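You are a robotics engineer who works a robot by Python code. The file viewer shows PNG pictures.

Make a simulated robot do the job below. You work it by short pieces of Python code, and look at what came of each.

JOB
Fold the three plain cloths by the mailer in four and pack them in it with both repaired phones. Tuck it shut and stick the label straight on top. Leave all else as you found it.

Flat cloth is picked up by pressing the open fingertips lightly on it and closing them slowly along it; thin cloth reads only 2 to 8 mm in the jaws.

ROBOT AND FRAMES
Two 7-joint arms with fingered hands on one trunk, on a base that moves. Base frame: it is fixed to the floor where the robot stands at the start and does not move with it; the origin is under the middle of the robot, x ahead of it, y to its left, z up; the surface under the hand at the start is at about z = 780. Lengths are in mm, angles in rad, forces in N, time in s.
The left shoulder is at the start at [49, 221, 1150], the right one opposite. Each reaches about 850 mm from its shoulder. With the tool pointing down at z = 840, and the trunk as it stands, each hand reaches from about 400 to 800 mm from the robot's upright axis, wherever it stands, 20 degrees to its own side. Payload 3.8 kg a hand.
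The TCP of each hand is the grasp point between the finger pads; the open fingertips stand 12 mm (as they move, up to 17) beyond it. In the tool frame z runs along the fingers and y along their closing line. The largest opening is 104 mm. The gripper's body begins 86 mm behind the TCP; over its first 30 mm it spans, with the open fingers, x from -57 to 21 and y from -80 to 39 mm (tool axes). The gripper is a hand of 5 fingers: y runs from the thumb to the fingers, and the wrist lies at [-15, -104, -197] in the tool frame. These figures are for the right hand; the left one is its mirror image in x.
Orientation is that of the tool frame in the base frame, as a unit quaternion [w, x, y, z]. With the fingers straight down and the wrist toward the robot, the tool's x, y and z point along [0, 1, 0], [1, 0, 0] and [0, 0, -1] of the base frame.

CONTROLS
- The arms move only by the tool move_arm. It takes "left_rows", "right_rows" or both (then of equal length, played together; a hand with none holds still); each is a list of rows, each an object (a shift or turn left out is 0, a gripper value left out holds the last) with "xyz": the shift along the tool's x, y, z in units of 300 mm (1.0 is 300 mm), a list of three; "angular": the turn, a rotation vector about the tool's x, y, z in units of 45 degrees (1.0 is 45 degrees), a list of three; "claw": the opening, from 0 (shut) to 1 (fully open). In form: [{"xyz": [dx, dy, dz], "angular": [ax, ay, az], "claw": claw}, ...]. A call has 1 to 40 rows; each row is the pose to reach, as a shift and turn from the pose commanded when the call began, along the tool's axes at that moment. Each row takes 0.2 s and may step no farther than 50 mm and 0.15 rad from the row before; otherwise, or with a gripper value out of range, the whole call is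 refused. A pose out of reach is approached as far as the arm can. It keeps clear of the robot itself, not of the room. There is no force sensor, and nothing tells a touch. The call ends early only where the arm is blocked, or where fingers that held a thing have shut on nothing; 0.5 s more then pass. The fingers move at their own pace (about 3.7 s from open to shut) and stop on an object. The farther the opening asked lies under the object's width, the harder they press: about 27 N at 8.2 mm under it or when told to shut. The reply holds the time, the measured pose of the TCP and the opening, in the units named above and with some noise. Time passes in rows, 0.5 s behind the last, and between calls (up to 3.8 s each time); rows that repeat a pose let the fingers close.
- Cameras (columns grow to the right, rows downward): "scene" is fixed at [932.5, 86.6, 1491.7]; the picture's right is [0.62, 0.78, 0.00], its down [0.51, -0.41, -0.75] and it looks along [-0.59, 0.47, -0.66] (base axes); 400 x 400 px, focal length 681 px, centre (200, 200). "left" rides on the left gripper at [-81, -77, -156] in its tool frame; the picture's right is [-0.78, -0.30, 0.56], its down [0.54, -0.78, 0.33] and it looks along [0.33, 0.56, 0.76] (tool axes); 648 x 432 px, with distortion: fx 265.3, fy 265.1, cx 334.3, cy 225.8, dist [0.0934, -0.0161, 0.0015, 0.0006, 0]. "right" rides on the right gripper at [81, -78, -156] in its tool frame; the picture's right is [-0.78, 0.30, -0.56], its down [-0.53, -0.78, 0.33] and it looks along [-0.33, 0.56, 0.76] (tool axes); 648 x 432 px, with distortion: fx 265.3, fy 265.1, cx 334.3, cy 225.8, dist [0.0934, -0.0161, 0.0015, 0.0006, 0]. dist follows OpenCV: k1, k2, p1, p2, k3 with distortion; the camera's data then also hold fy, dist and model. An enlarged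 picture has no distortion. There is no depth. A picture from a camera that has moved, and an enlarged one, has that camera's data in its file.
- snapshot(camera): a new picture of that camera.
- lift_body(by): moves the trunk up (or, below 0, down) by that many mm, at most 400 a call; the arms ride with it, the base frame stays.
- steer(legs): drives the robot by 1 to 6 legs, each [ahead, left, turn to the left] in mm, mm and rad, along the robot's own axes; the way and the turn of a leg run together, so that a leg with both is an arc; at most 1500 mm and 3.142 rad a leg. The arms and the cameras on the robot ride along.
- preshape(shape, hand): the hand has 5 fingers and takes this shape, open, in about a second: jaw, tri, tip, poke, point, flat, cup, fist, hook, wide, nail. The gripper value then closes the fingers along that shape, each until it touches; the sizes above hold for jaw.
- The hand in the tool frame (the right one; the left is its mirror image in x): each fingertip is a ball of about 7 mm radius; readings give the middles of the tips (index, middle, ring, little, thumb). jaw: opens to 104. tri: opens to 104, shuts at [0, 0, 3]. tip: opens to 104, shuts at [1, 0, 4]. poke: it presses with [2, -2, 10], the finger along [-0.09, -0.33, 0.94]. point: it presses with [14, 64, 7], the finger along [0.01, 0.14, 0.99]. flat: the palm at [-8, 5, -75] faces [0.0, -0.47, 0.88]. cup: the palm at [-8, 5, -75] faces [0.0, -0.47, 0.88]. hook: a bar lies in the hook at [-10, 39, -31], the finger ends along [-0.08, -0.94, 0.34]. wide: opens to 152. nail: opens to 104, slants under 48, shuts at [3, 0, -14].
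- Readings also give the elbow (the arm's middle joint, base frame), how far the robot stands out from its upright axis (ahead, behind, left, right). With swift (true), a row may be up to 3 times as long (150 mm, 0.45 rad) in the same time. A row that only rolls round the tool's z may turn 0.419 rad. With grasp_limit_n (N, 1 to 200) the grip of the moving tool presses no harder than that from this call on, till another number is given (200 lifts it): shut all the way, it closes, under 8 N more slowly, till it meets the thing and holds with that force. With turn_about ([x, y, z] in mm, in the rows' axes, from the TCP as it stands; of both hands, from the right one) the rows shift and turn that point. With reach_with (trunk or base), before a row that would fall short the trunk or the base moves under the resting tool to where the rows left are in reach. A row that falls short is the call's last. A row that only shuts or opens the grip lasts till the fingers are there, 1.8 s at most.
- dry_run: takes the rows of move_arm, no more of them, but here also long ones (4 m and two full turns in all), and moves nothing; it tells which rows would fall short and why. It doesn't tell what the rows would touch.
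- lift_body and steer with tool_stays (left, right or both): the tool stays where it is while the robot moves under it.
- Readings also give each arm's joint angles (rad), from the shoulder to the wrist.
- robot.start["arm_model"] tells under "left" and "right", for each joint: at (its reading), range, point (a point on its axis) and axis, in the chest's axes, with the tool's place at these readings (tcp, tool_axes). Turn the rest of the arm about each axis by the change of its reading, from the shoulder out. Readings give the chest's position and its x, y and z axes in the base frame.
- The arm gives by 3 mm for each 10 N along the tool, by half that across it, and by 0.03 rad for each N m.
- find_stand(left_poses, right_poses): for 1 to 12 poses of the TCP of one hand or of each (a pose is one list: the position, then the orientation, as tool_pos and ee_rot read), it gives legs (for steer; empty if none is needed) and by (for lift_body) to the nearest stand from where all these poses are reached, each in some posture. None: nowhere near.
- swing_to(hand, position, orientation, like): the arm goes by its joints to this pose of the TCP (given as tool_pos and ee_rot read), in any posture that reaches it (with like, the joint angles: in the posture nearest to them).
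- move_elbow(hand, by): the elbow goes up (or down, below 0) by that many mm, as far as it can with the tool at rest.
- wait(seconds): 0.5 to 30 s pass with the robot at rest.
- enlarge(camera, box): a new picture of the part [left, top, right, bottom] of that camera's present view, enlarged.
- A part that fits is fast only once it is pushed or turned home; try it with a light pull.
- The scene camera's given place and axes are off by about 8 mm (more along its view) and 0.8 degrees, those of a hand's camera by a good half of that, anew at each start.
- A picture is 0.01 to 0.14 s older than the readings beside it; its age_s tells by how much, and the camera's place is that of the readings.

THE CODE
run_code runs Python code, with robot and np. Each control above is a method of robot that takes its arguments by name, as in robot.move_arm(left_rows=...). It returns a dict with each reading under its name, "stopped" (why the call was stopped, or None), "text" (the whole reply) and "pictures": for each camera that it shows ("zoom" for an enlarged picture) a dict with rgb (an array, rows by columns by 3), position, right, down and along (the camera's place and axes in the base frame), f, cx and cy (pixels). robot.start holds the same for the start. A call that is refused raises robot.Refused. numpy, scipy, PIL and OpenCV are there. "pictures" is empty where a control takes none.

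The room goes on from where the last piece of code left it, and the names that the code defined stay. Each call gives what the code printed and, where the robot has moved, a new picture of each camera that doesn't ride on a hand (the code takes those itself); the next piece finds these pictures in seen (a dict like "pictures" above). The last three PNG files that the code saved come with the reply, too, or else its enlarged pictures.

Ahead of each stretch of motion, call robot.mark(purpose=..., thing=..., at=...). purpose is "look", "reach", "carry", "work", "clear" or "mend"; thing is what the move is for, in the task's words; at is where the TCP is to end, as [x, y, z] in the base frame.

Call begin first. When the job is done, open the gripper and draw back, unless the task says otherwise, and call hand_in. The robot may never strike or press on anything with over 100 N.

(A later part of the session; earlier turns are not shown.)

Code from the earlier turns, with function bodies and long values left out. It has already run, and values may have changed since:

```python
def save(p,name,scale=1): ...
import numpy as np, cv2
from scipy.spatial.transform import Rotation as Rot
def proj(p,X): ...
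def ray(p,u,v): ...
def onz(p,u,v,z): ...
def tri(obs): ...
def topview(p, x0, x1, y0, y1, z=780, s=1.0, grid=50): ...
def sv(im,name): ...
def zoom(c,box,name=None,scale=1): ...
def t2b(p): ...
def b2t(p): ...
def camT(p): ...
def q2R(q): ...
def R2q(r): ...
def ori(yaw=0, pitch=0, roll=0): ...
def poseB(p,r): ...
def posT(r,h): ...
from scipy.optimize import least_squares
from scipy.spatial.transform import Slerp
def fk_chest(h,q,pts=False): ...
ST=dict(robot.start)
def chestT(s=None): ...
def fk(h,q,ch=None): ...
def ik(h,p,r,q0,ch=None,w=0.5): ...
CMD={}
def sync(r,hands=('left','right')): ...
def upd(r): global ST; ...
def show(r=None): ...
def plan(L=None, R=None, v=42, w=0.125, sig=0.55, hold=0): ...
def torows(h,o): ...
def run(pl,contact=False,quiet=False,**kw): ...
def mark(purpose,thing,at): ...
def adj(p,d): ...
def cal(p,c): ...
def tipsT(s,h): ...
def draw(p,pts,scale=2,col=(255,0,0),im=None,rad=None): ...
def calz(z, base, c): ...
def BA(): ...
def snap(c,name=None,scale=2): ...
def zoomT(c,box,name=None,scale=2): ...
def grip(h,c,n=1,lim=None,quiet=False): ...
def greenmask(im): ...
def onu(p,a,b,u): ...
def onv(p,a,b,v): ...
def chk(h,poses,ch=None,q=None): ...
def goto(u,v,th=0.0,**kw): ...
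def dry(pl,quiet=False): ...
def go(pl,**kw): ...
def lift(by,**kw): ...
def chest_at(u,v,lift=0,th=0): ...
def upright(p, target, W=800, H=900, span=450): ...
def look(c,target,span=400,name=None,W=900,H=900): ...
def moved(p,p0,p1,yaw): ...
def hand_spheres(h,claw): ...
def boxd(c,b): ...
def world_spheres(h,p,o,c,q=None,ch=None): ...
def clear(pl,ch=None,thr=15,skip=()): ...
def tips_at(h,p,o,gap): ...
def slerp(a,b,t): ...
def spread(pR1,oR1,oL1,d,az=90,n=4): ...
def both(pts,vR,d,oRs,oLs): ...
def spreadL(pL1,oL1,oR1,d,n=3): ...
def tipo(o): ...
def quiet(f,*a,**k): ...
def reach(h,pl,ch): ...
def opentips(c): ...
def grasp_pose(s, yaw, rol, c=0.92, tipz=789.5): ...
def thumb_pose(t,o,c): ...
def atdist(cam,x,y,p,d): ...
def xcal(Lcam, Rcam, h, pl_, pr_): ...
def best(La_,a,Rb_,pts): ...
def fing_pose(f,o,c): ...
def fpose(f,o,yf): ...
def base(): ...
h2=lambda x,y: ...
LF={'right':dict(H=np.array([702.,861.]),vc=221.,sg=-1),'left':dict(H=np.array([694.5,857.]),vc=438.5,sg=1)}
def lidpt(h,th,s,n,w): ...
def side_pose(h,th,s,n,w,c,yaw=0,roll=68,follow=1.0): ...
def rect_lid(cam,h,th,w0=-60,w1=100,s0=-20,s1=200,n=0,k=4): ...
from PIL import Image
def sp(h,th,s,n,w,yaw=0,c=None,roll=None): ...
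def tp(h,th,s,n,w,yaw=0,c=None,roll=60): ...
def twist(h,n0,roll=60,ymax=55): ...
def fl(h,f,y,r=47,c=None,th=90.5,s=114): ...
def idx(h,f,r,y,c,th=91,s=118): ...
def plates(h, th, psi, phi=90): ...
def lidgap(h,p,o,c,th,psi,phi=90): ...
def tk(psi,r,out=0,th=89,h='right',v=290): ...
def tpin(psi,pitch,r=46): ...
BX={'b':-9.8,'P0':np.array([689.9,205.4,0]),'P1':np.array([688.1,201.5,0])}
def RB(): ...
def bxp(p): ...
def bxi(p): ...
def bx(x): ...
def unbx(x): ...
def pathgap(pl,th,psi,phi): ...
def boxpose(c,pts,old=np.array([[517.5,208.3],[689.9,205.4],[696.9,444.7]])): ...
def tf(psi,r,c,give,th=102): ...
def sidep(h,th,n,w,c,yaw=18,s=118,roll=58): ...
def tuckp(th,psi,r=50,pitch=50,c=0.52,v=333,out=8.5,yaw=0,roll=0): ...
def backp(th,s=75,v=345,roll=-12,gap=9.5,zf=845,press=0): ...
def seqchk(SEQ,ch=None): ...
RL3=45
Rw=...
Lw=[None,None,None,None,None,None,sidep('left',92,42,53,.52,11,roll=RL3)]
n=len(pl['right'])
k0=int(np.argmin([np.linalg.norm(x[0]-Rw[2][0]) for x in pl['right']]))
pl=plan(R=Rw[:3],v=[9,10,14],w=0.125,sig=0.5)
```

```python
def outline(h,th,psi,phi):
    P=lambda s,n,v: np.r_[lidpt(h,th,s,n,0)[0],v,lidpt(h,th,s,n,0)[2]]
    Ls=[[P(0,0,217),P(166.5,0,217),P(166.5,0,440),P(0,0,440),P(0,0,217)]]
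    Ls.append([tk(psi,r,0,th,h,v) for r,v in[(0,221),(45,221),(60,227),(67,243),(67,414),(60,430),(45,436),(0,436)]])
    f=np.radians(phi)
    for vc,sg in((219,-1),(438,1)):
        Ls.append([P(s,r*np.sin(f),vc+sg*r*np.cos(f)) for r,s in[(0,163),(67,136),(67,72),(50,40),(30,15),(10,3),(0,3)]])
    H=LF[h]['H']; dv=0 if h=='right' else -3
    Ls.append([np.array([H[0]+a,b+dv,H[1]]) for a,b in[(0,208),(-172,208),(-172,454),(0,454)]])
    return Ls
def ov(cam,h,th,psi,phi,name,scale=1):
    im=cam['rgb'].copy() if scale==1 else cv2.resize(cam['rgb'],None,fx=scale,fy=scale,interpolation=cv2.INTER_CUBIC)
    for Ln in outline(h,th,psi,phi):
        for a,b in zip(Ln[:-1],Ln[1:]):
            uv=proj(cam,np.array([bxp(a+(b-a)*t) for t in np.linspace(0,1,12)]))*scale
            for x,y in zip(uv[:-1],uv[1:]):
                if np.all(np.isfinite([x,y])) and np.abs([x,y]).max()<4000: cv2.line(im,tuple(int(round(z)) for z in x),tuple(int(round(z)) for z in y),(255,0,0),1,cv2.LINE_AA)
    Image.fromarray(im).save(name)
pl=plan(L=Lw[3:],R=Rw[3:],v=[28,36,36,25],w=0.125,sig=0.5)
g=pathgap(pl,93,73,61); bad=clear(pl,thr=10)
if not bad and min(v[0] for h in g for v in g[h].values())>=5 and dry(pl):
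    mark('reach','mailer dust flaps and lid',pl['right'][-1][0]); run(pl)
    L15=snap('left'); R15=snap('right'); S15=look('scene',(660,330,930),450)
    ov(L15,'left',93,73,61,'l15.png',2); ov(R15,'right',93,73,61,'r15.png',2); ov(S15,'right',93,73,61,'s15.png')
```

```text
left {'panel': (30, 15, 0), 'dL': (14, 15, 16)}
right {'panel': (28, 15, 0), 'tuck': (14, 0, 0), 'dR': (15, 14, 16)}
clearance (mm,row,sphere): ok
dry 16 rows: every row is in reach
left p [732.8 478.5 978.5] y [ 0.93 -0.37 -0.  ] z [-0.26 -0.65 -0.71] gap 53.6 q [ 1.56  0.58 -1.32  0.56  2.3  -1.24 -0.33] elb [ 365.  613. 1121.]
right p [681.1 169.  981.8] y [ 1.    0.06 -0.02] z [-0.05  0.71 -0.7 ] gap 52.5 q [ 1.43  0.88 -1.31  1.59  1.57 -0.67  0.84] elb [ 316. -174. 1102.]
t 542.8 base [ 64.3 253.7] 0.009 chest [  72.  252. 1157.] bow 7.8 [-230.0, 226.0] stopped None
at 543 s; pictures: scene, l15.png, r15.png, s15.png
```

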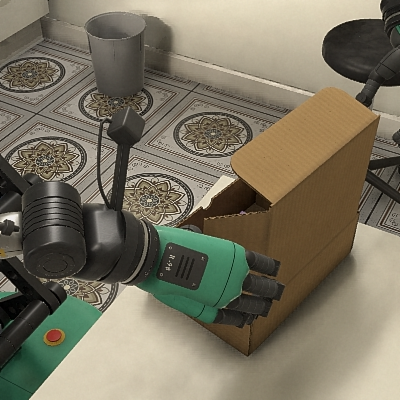

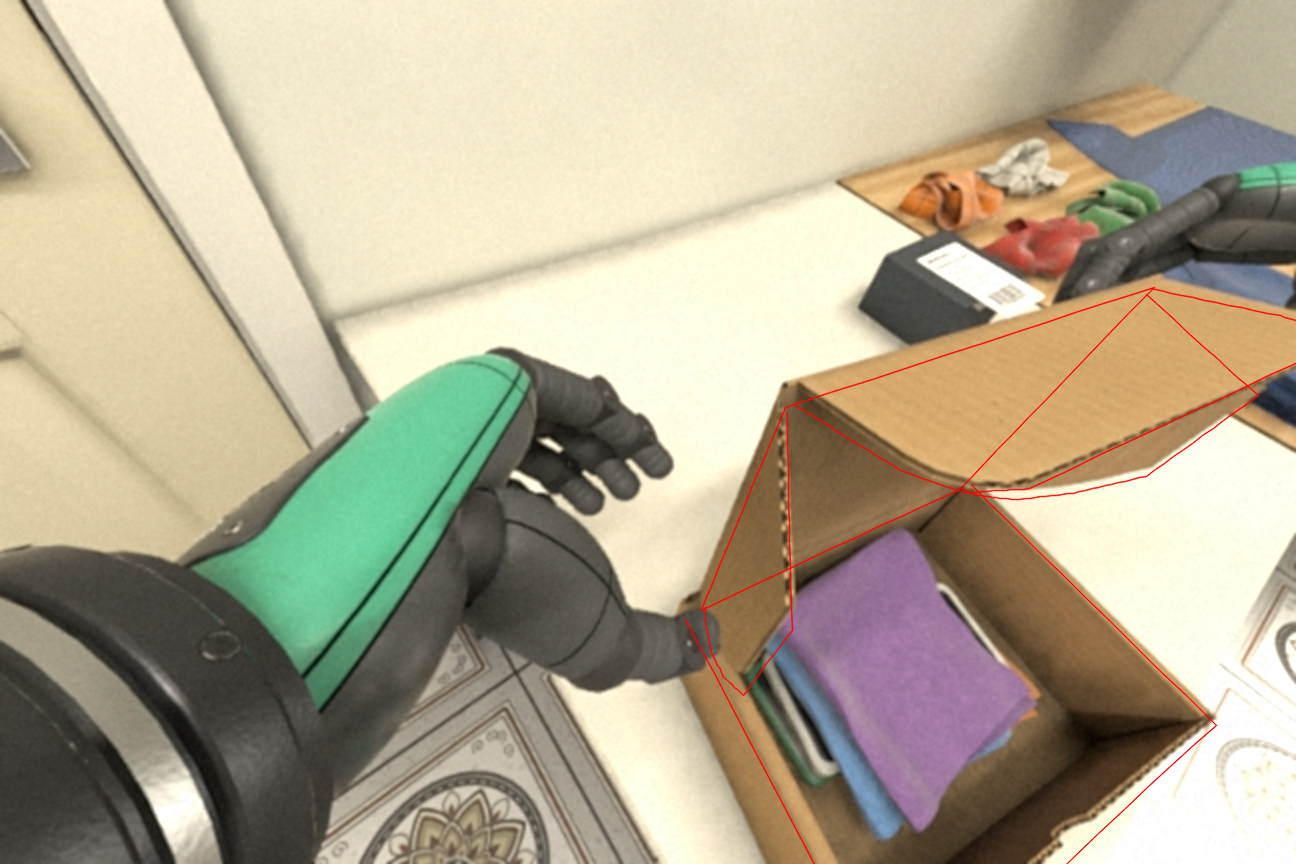

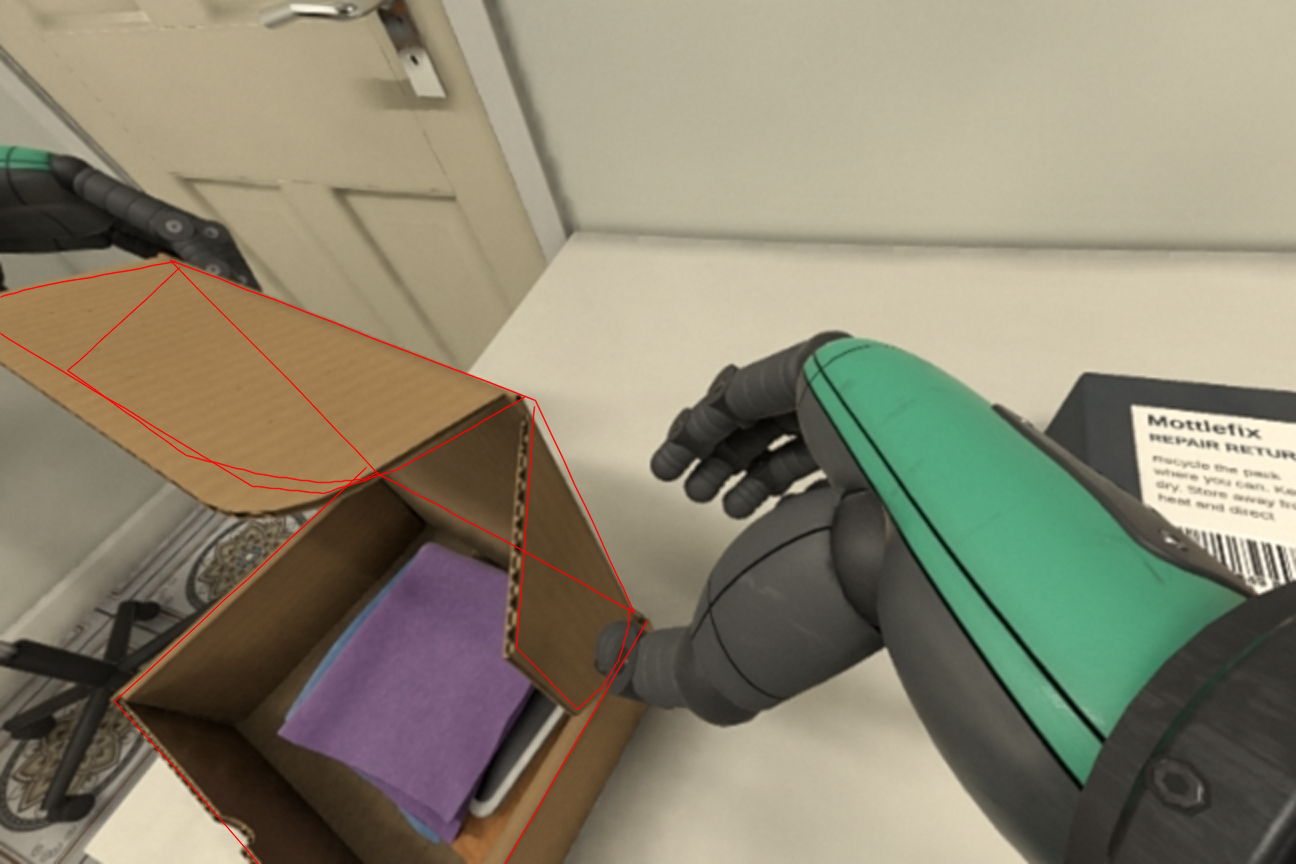

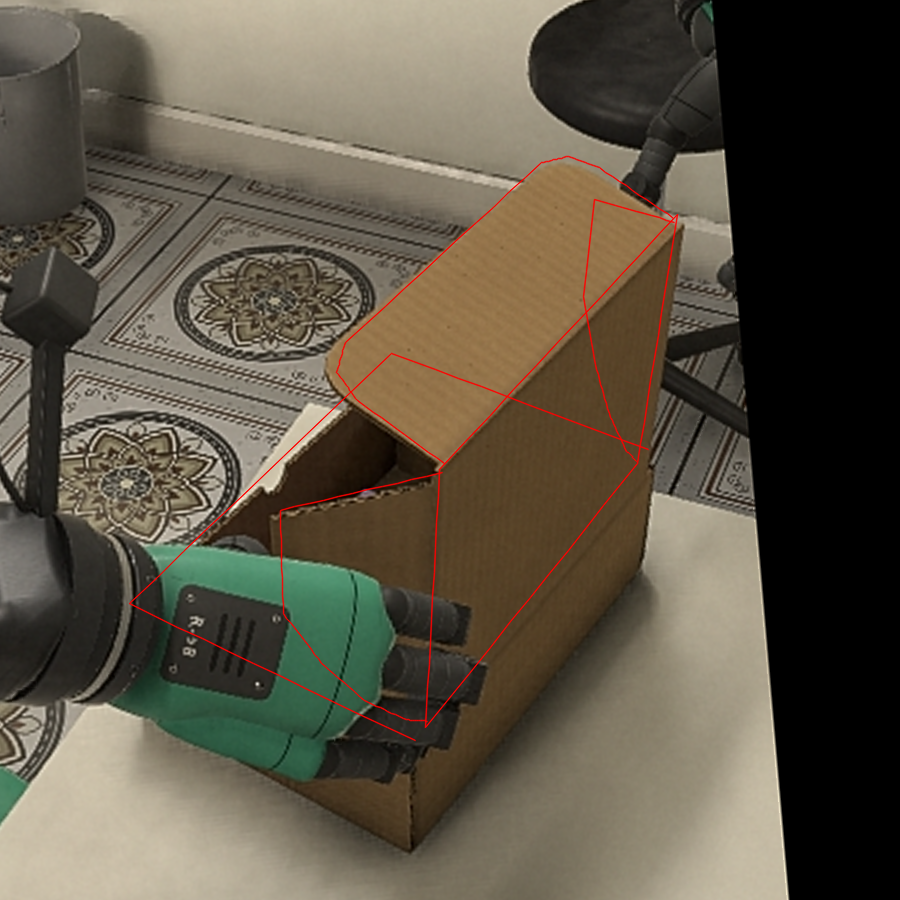

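```python
def Pm(h,th,s,n,v): p=lidpt(h,th,s,n,0); p[1]=v; return p
def feats(h,th,phR,phL):
    fr,fl=np.radians([phR,phL]); H=LF[h]['H']
    return {'cR':Pm(h,th,167.5,0,217.5),'cL':Pm(h,th,167.5,0,439.5),'dRt':Pm(h,th,136,67*np.sin(fr),219-67*np.cos(fr)),'dRb':Pm(h,th,72,67*np.sin(fr),219-67*np.cos(fr)),
      'dLt':Pm(h,th,136,67*np.sin(fl),438+67*np.cos(fl)),'dLb':Pm(h,th,72,67*np.sin(fl),438+67*np.cos(fl)),
      'FR':np.array([H[0]-172,206,H[1]]),'FL':np.array([H[0]-172,451,H[1]]),'BR':np.array([H[0],206,H[1]]),'BL':np.array([H[0],451,H[1]])}
def fit(cam,h,obs,sc=2):
    def f(x):
        F=feats(h,x[3],x[4],x[5]); r=[proj(cam,bxp(F[k]+x[:3]))*sc-np.array(v) for k,v in obs.items()]
        return np.r_[np.ravel(r),0.7*x[:3],0.5*(x[4]-60),0.5*(x[5]-62),1.0*(x[3]-93)]
    s=least_squares(f,[0,0,0,93,60,62]); print(h,np.round(s.x,1),np.round(s.fun[:-6]).astype(int)); return s.x
xl=fit(L15,'left',{'cL':(788,384),'dLt':(785,606),'dLb':(742,675),'cR':(1160,275),'FR':(1212,718),'BL':(685,598)})
xr=fit(R15,'right',{'cR':(520,396),'dRt':(508,657),'dRb':(573,714),'cL':(165,256),'FL':(117,698),'BR':(645,618)})
for h,c,px in(('left',L15,(702,632)),('right',R15,(612,648))):
    t=tipsT(ST,h)[4]; print(h,'thumb model px',proj(c,t)*2,'seen',px, np.round(bxi(t),1))
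```

```text
left [ 5.4 -2.7  3.7 92.7 60.  59.4] [ 1  1  2  1 -3  1 -3 -3  1 -6  0  7]
right [ 0.6  1.2  0.8 91.9 61.  62. ] [ 3  4  0 -5  0 -4 -6  3 -1  3  4  1]
left thumb model px [702.1 639.1] seen (702, 632) [648.2 490.3 976.3]
right thumb model px [621.56 650.14] seen (612, 648) [655.8 166.3 981. ]
at 543 s; pictures: none, as the robot has not moved
```

```python
LF['left'].update(H=np.array([690.,859.]),vc=436.0); LF['right'].update(H=np.array([692.,861.]),vc=218.5)
def s2(h,th,n,w,c,yaw): return sidep(h,th,n,w,c,yaw,118,RL3)
W={h:[s2(h,92.5,40,32,.50,y0),s2(h,92,46,16,.46,y0+2),s2(h,91,48,0.5,.43,y0+4),s2(h,81,48,0.5,.43,y0+5),s2(h,70,48,0.5,.43,18)] for h,y0 in(('left',11),('right',14))}
pl=plan(L=W['left'],R=W['right'],v=[14,10,10,11,11],w=0.08,sig=0.45)
print(len(pl['left'])); bad=clear(pl,thr=10)
for h in W:
    for x,(th,ph) in zip(W[h],[(92.5,61),(92,80),(91,99),(81,99),(70,99)]): print(h,th,lidgap(h,*unbx(x),th,73,ph))
if not bad and dry(pl):
    mark('work','mailer lid with dust flaps held in',pl['right'][-1][0]); run(pl,contact=True)
    L16=snap('left','l16.png'); R16=snap('right','r16.png'); S16=look('scene',(660,330,900),450,'s16.png')
```

```text
12
clearance (mm,row,sphere): ok
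left 92.5 {'panel': [(17, 0), (25, 4)], 'tuck': [(39, 1), (41, 0)], 'dR': [(224, 0), (236, 4)], 'dL': [(-4, 16), (9, 17)]}
left 92 {'panel': [(4, 0), (8, 4)], 'tuck': [(26, 1), (29, 2)], 'dR': [(206, 0), (217, 1)], 'dL': [(-5, 16), (5, 0)]}
left 91 {'panel': [(-1, 0), (2, 4)], 'tuck': [(19, 2), (22, 1)], 'dR': [(187, 0), (197, 16)], 'dL': [(-4, 16), (5, 4)]}
left 81 {'panel': [(-2, 0), (2, 4)], 'tuck': [(19, 2), (22, 1)], 'dR': [(186, 0), (197, 16)], 'dL': [(-4, 16), (6, 4)]}
left 70 {'panel': [(-3, 0), (2, 4)], 'tuck': [(19, 2), (21, 3)], 'dR': [(184, 0), (196, 1)], 'dL': [(-4, 16), (7, 8)]}
right 92.5 {'panel': [(16, 0), (24, 4)], 'tuck': [(38, 1), (41, 0)], 'dR': [(-2, 16), (11, 17)], 'dL': [(223, 0), (235, 1)]}
right 92 {'panel': [(3, 0), (7, 4)], 'tuck': [(25, 1), (29, 2)], 'dR': [(-2, 16), (4, 0)], 'dL': [(205, 0), (216, 1)]}
right 91 {'panel': [(-3, 0), (2, 4)], 'tuck': [(19, 2), (22, 1)], 'dR': [(-2, 16), (5, 4)], 'dL': [(187, 0), (198, 1)]}
right 81 {'panel': [(-3, 0), (1, 4)], 'tuck': [(19, 2), (22, 1)], 'dR': [(-2, 16), (6, 4)], 'dL': [(186, 0), (197, 1)]}
right 70 {'panel': [(-3, 0), (2, 4)], 'tuck': [(19, 2), (22, 1)], 'dR': [(-2, 16), (5, 4)], 'dL': [(187, 0), (198, 1)]}
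dry 12 rows: every row is in reach
left p [671.1 432.7 966.6] y [ 0.81 -0.47  0.35] z [-0.06 -0.67 -0.74] gap 45.9 q [ 1.28  0.95 -1.18  1.32  2.38 -0.82 -0.56] elb [ 286.  696. 1084.]
right p [635.  230.5 968.9] y [0.92 0.14 0.35] z [ 0.18  0.65 -0.74] gap 35.1 q [ 1.25  0.91 -1.29  1.92  0.72 -0.48  1.29] elb [ 300. -179. 1071.]
t 545.7 base [ 64.3 253.7] 0.009 chest [  71.  252. 1158.] bow 7.8 [-230.0, 226.0] stopped None
at 546 s; pictures: scene, l16.png, r16.png, s16.png
```

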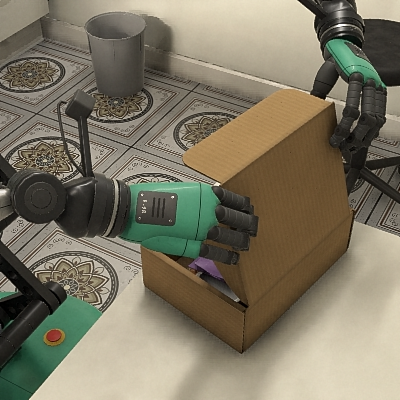

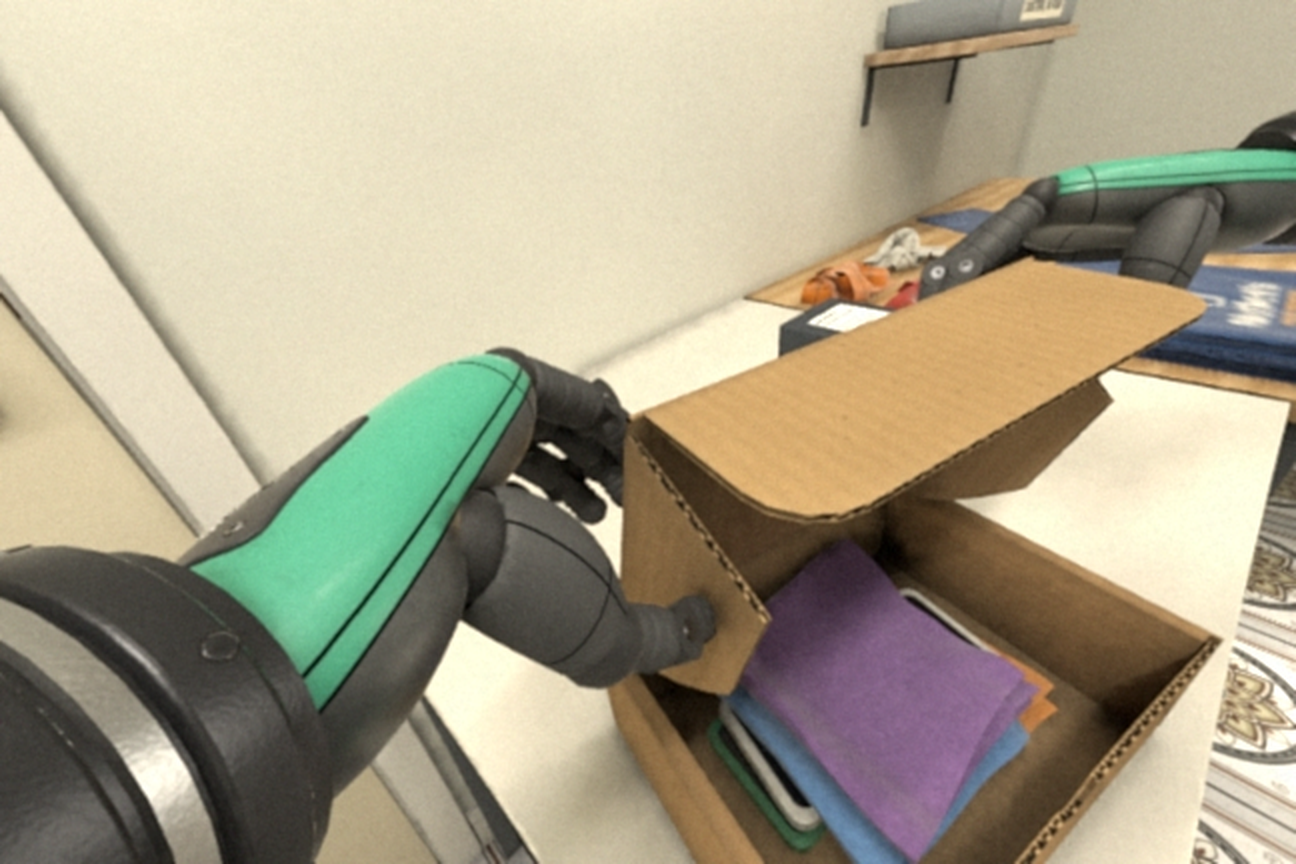

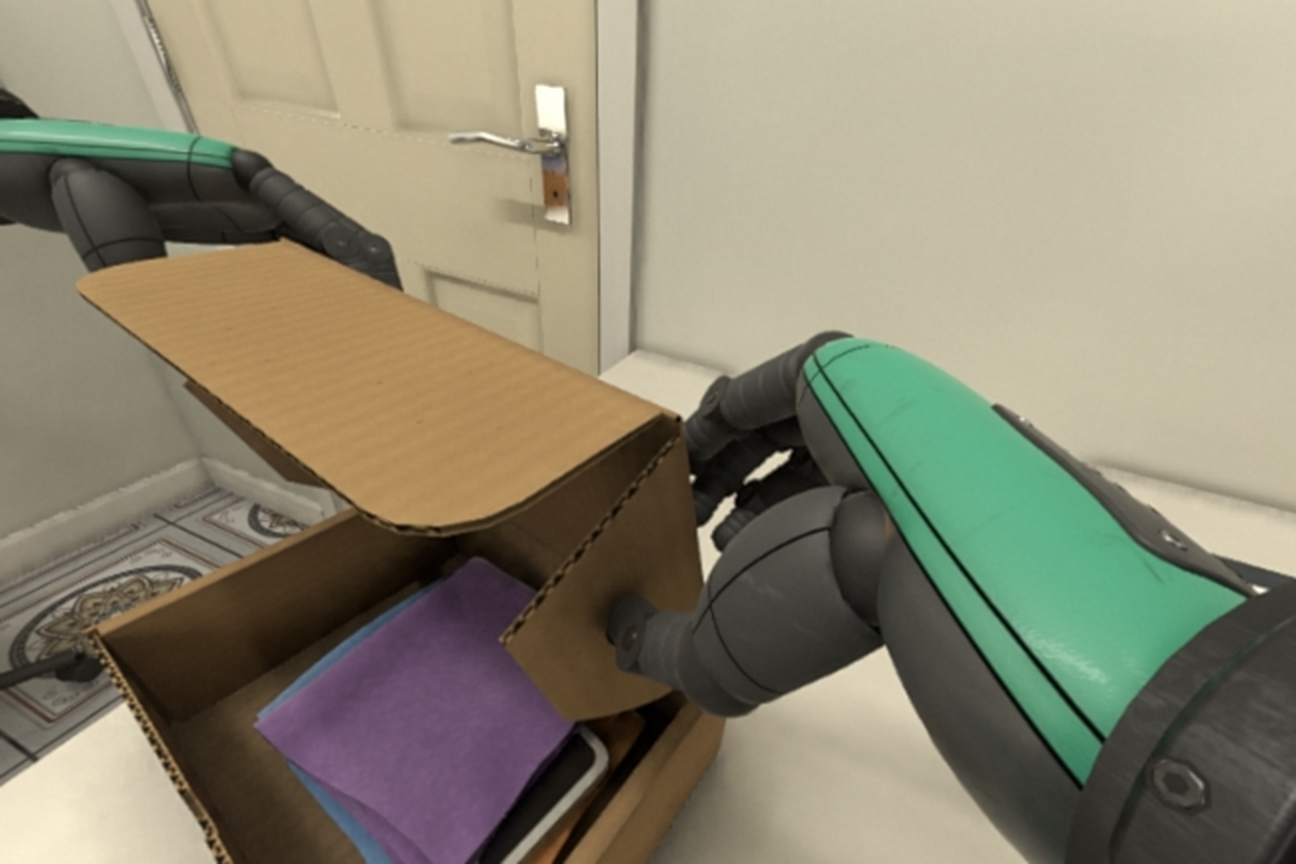

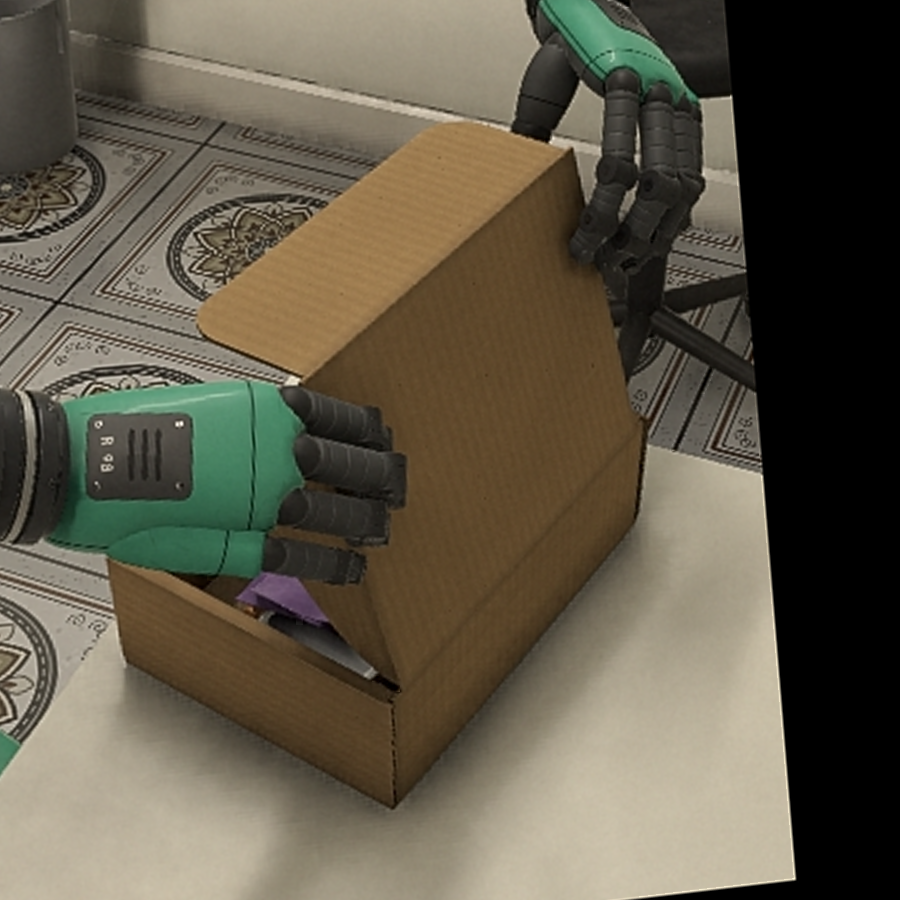

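```python
r_=boxpose(S16,[(127,661),(395,808),(636,516)]); BXo=dict(BX); BX.update(r_)
print(ST['right_fingertips'],ST['left_fingertips'])
for h in('left','right'): print(h,np.round([bxi(p) for p in tipsT(ST,h)],1).tolist())
def fit(cam,h,obs,x0,sc=2):
    def f(x):
        F=feats(h,x[3],x[4],x[5]); r=[proj(cam,bxp(F[k]+x[:3]))*sc-np.array(v) for k,v in obs.items()]
        return np.r_[np.ravel(r),1.0*x[:3],0.1*(x[3:]-x0)]
    s=least_squares(f,np.r_[0,0,0,x0]); print(h,np.round(s.x,1),np.round(s.fun[:-6]).astype(int)); return s.x
xl=fit(L16,'left',{'cL':(636,416),'dLt':(768,618),'dLb':(726,694),'cR':(1030,259),'FR':(1220,640),'dRt':(1111,398),'dRb':(1025,488)},np.array([70,100,100.]))
xr=fit(R16,'right',{'cR':(680,417),'dRt':(503,641),'dRb':(574,721),'cL':(280,239),'FL':(88,632),'dLt':(184,385)},np.array([70,100,100.]))
```

```text
[[511.0, 238.1], [680.1, 200.1], [733.4, 440.4]] yaw -10.82 back right -> [680.5 203.2   0. ]
[[6.8, 23.9, 3.6], [-11.3, 23.1, 3.4], [-27.3, 18.8, -0.8], [-42.1, 21.1, -12.1], [-0.5, -24.1, 1.7]] [[-5.5, 29.9, 3.6], [11.2, 29.6, 3.9], [28.0, 29.3, 0.0], [41.9, 31.5, -11.6], [-0.1, -30.4, 3.2]]
left [[661.7, 413.8, 977.6], [669.1, 425.0, 967.7], [676.4, 439.1, 960.9], [684.0, 455.6, 962.3], [610.8, 436.2, 953.6]]
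right [[658.1, 238.1, 978.7], [665.9, 225.6, 968.1], [669.3, 210.7, 960.4], [677.6, 193.9, 961.0], [619.1, 217.0, 958.8]]
left [-1.5 -4.9  2.  73.6 96.8 95.1] [-3  0  5  6  6  5 -6 -3 -2 -4 -1 -5 -3 -5]
right [ 0.2  2.9  1.9 71.6 98.7 94.2] [ -2   3  11   0   0 -10  -6   4  -6   3  -2   4]
at 546 s; pictures: none, as the robot has not moved
```

```python
def about(h,x,dth,dr=0):
    p,o=unbx(x)[:2]; H=np.array([LF[h]['H'][0],0,LF[h]['H'][1]]); Ry=Rot.from_euler('y',dth,degrees=True)
    d=Ry.apply(p-H); rr=np.hypot(d[0],d[2]); d[[0,2]]*=(rr+dr)/rr
    return bx((H+d,Ry*o,None))
W={h:[about(h,CMD[h],-a,-a/15) for a in(10,20,30)] for h in('left','right')}
pl=plan(L=W['left'],R=W['right'],v=10,w=0.07,sig=0.5)
print(len(pl['left'])); g=pathgap(pl,[72,42],73,97); bad=clear(pl,thr=10)
for h in pl: chk(h,[x[:2] for x in pl[h][1::3]])
if not bad and dry(pl):
    mark('work','mailer lid with dust flaps held in',pl['right'][-1][0]); run(pl,contact=True)
    L17=snap('left','l17.png'); R17=snap('right','r17.png'); S17=look('scene',(630,330,880),420,'s17.png')
```

```text
9
left {'panel': (-5, 5, 0), 'tuck': (16, 5, 2), 'dL': (-7, 8, 16), 'wallL': (32, 8, 16)}
right {'panel': (-5, 6, 0), 'tuck': (16, 6, 2), 'dR': (-3, 0, 16), 'wallR': (32, 8, 16)}
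clearance (mm,row,sphere): ok
left [663. 434. 961.] err 0.0 0.0 q [ 1.19  0.99 -1.13  1.38  2.44 -0.77 -0.69] elb [ 272.  704. 1074.] wr [ 591.  626. 1051.]
left [644. 438. 945.] err 0.0 0.0 q [ 0.95  1.05 -0.95  1.5   2.6  -0.67 -1.04] elb [ 240.  715. 1050.] wr [ 556.  632. 1012.]
left [629. 441. 927.] err 0.0 0.0 q [ 0.68  1.02 -0.73  1.53  2.75 -0.68 -1.41] elb [ 214.  713. 1019.] wr [530. 637. 968.]
right [627. 233. 963.] err 0.0 0.0 q [ 1.15  0.91 -1.22  1.97  0.52 -0.48  1.35] elb [ 291. -181. 1054.] wr [ 491.   81. 1054.]
right [608. 237. 947.] err 0.0 0.0 q [ 0.86  0.89 -1.05  2.05  0.08 -0.45  1.42] elb [ 260. -178. 1008.] wr [ 455.   88. 1014.]
right [593. 240. 929.] err 0.0 0.0 q [ 0.55  0.8  -0.86  2.06 -0.32 -0.36  1.42] elb [ 220. -161.  959.] wr [430.  92. 970.]
dry 9 rows: every row is in reach
left p [627.1 441.2 924.8] y [ 0.52 -0.41  0.75] z [ 0.29 -0.74 -0.61] gap 45.9 q [ 0.58  0.96 -0.58  1.53  2.63 -0.71 -1.37] elb [ 207.  704. 1000.]
right p [590.2 239.4 927.5] y [0.63 0.19 0.75] z [ 0.54  0.58 -0.61] gap 35.1 q [ 0.57  0.82 -0.9   2.07 -0.45 -0.36  1.55] elb [ 221. -166.  964.]
t 548.5 base [ 64.3 253.7] 0.009 chest [  71.  252. 1158.] bow 7.8 [-230.0, 226.0] stopped None
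at 548 s; pictures: scene, l17.png, r17.png, s17.png
```

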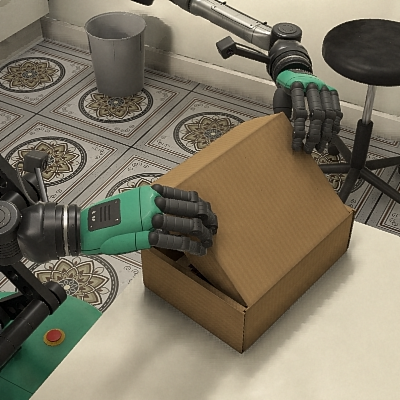

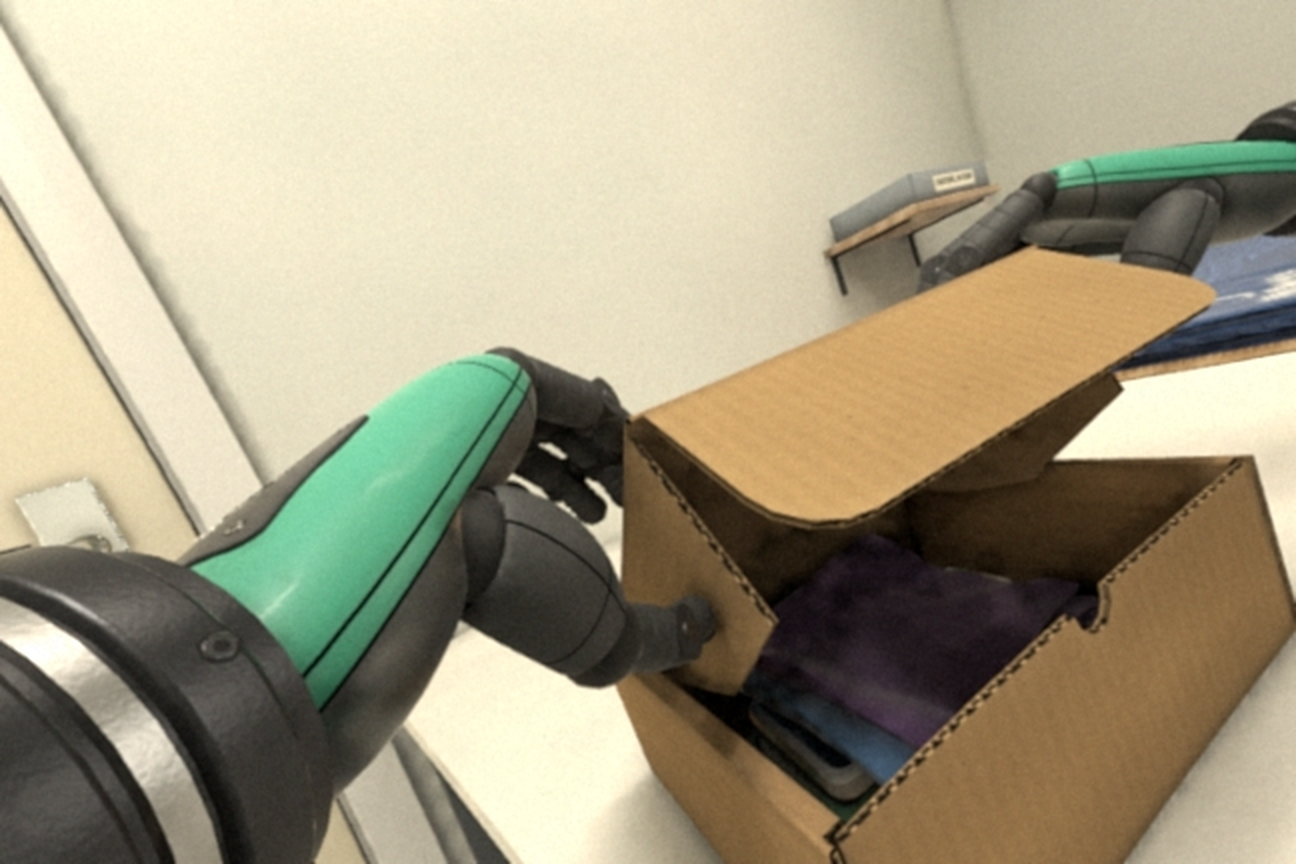

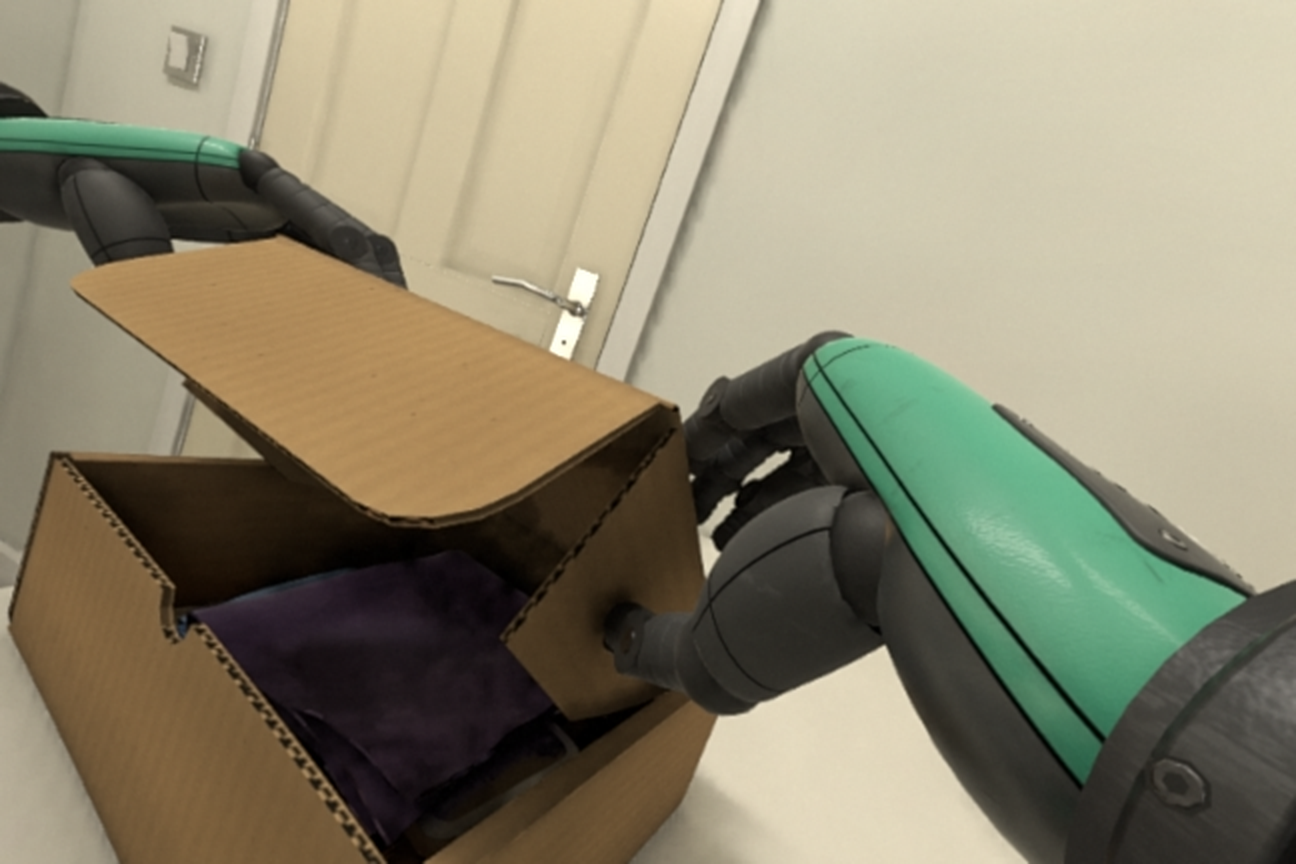

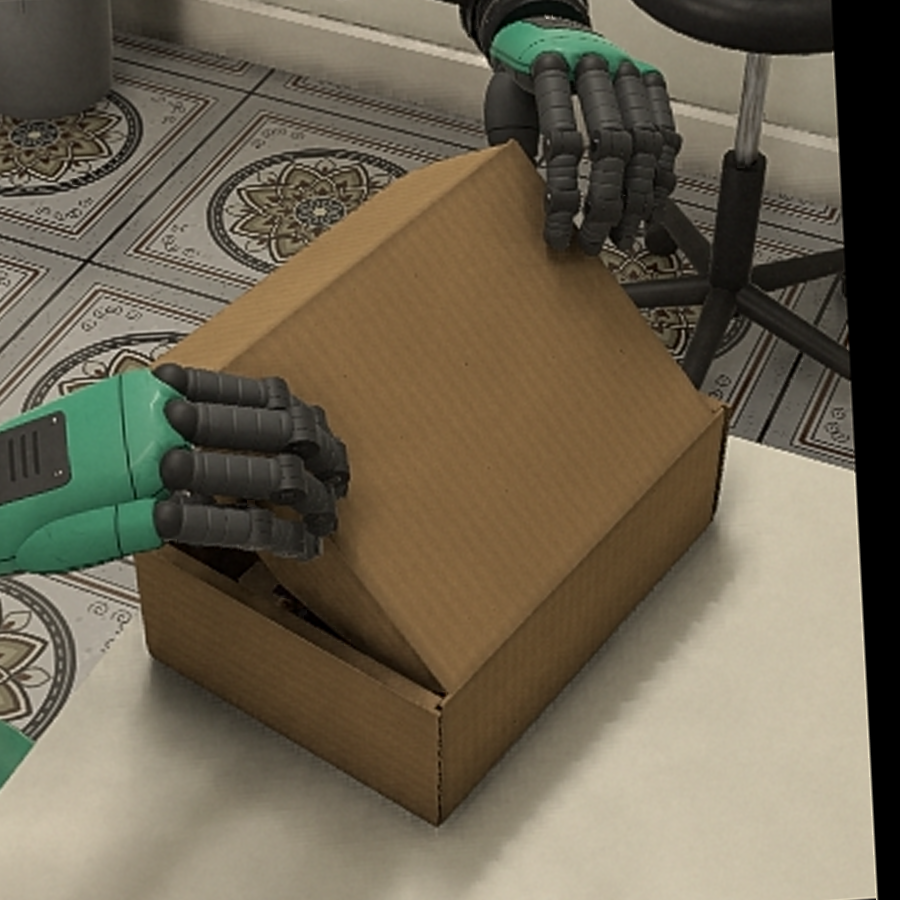

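```python
r_=boxpose(S17,[(149,652),(438,827),(713,519)]); BX.update(r_)
xl=fit(L17,'left',{'cL':(634,418),'dLt':(777,620),'dLb':(738,694),'cR':(1035,247),'FR':(1252,457),'FL':(828,840),'dRt':(1122,388),'dRb':(1038,478)},np.array([42,100,100.]))
xr=fit(R17,'right',{'cR':(677,408),'dRt':(504,637),'dRb':(571,719),'cL':(278,236),'FL':(52,453),'dLt':(184,383)},np.array([42,100,100.]))
for nm,a in [('notch R edge',[(L17,1104/2,583/2),(R17,200/2,624/2)]),('notch L edge',[(L17,1070/2,616/2),(R17,170/2,585/2)]),('notch bottom',[(L17,1096/2,629/2),(R17,177/2,640/2)]),('cR',[(L17,1035/2,247/2),(R17,677/2,408/2)]),('cL',[(L17,634/2,418/2),(R17,278/2,236/2)])]:
    p,e=tri(a); print(nm,np.round(bxi(p),1),e)
def onplane_v(cam,x,y,vn):
    d=ray(cam,x,y); p0=bxi(cam['position']); d=RB().inv().apply(d); return p0+d*(vn-p0[1])/d[1]
for h in('left','right'): print(h,np.round([bxi(p) for p in tipsT(ST,h)],1).tolist())
ov(R17,'right',42,73,98,'r17.png',2); ov(L17,'left',42,73,98,'l17.png',2)
```

```text
[[508.8, 239.4], [680.0, 199.1], [734.4, 436.3]] yaw -11.64 back right -> [678.8 201.4   0. ]
left [ 0.1 -3.2  6.6 40.5 89.3 98. ] [ 0 -3  1  1 -6 -5  2  4 -9 -2  6  6  5  2 -6 -2]
right [-1.7  3.9  2.8 41.8 97.9 95.3] [-1  4  6  1  1 -7 -2  2 -5  1 -1  1]
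notch R edge [517.8 318.1 866.2] [0.55 0.55]
notch L edge [517.7 340.5 866.5] [0.91 0.91]
notch bottom [518.5 328.4 854.7] [0.51 0.51]
cR [560.8 219.1 976.7] [0.1 0.1]
cL [563.  436.8 975.1] [1.53 1.53]
left [[605.1, 414.7, 946.7], [617.6, 426.1, 941.7], [627.2, 440.2, 939.5], [632.9, 456.8, 944.6], [574.3, 436.8, 900.0]]
right [[607.3, 239.4, 944.8], [618.4, 228.0, 939.1], [624.3, 212.6, 933.9], [631.7, 194.3, 939.2], [580.4, 217.4, 904.4]]
at 548 s; pictures: r17.png, l17.png
```

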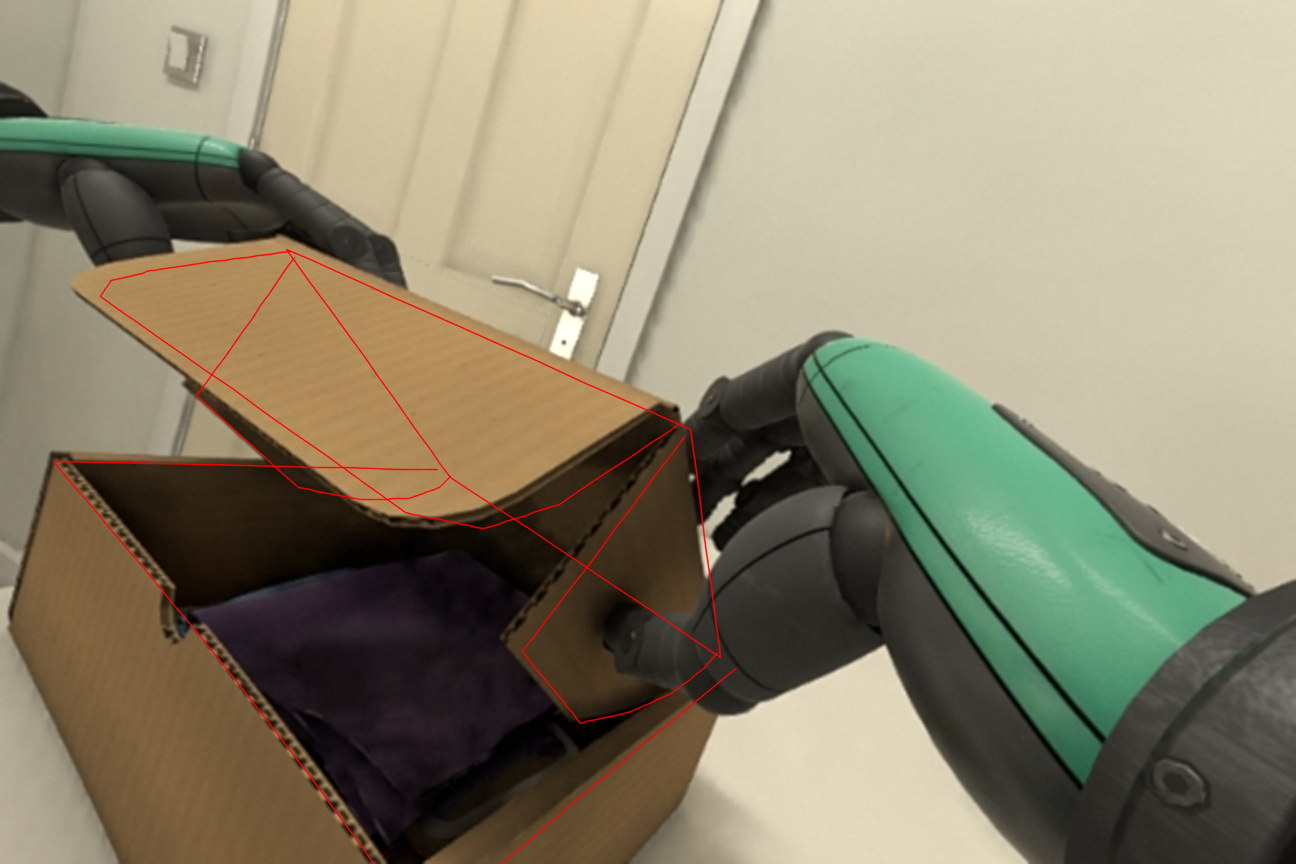

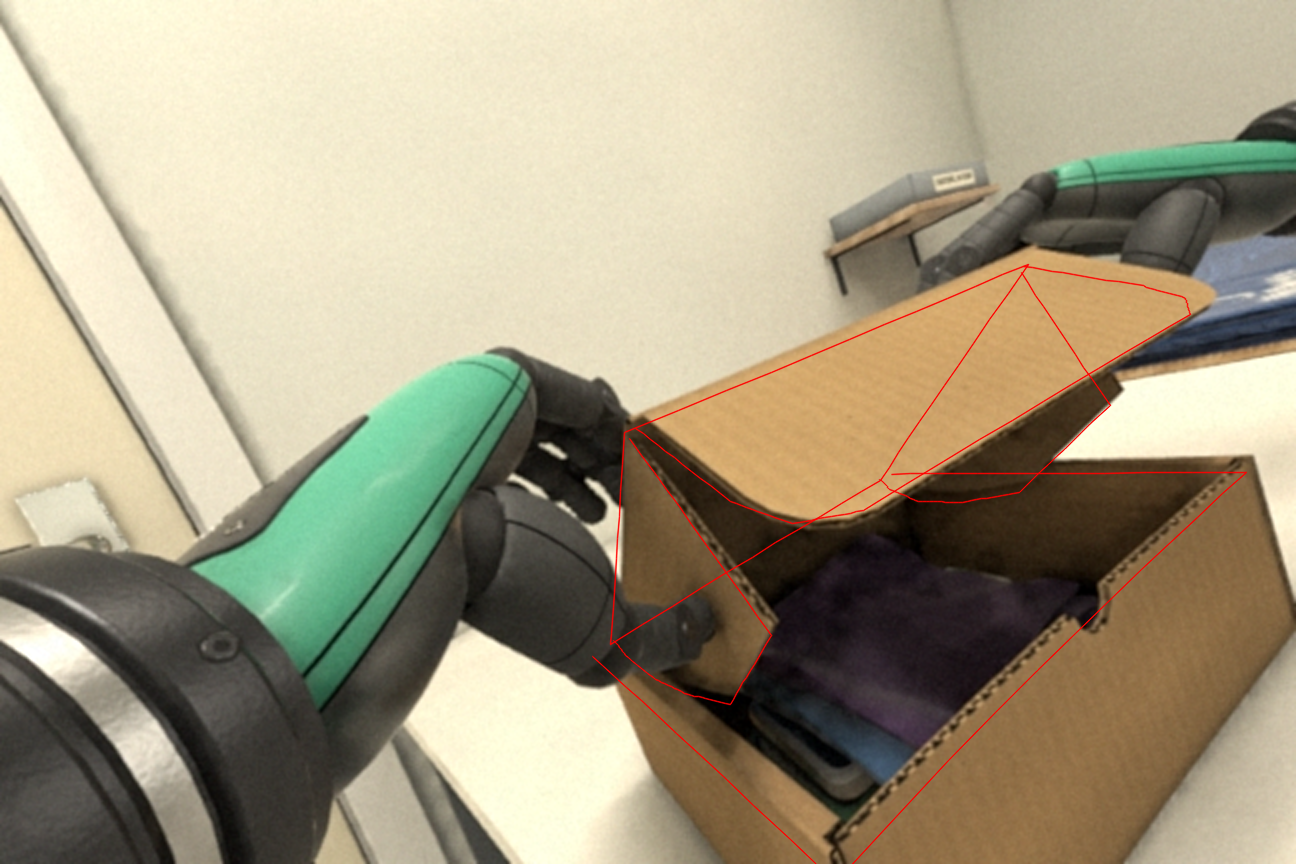

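```python
for cam,vn,e1,e2,tips in((R17,222.5,(660,405),(515,492),[(250,425),(330,486),(150,347)]),(L17,433.5,(646,418),(735,487),[(950,460),(1050,402),(1150,342)])):
    a=onplane_v(cam,e1[0]/2,e1[1]/2,vn); b=onplane_v(cam,e2[0]/2,e2[1]/2,vn); d=(b-a)/np.linalg.norm(b-a)
    print(np.round(a,1),np.round(b,1),'dir',np.degrees(np.arctan2(d[2],-d[0])).round(1))
    nrm=np.cross(d,[0,1,0]); p0=bxi(cam['position'])
    for x,y in tips:
        r=RB().inv().apply(ray(cam,x/2,y/2)); P=p0+r*((a-p0)@nrm)/(r@nrm); print('   ',np.round(P,1),round((P-a)@d,1))
a=look('right',bxp((520,300,920)),220,'a.png'); b=look('left',bxp((520,350,920)),220,'b.png')
```

```text
[557.8 222.5 976. ] [517.  222.5 951.7] dir -30.8
    [499.1 282.3 941. ] 68.3
    [499.  249.9 940.9] 68.4
    [499.8 337.6 941.4] 67.5
[561.9 433.5 972.2] [527.4 433.5 950. ] dir -32.9
    [506.4 383.7 936.4] 66.0
    [505.8 338.7 936. ] 66.7
    [505.8 280.2 936. ] 66.8
at 548 s; pictures: a.png, b.png
```

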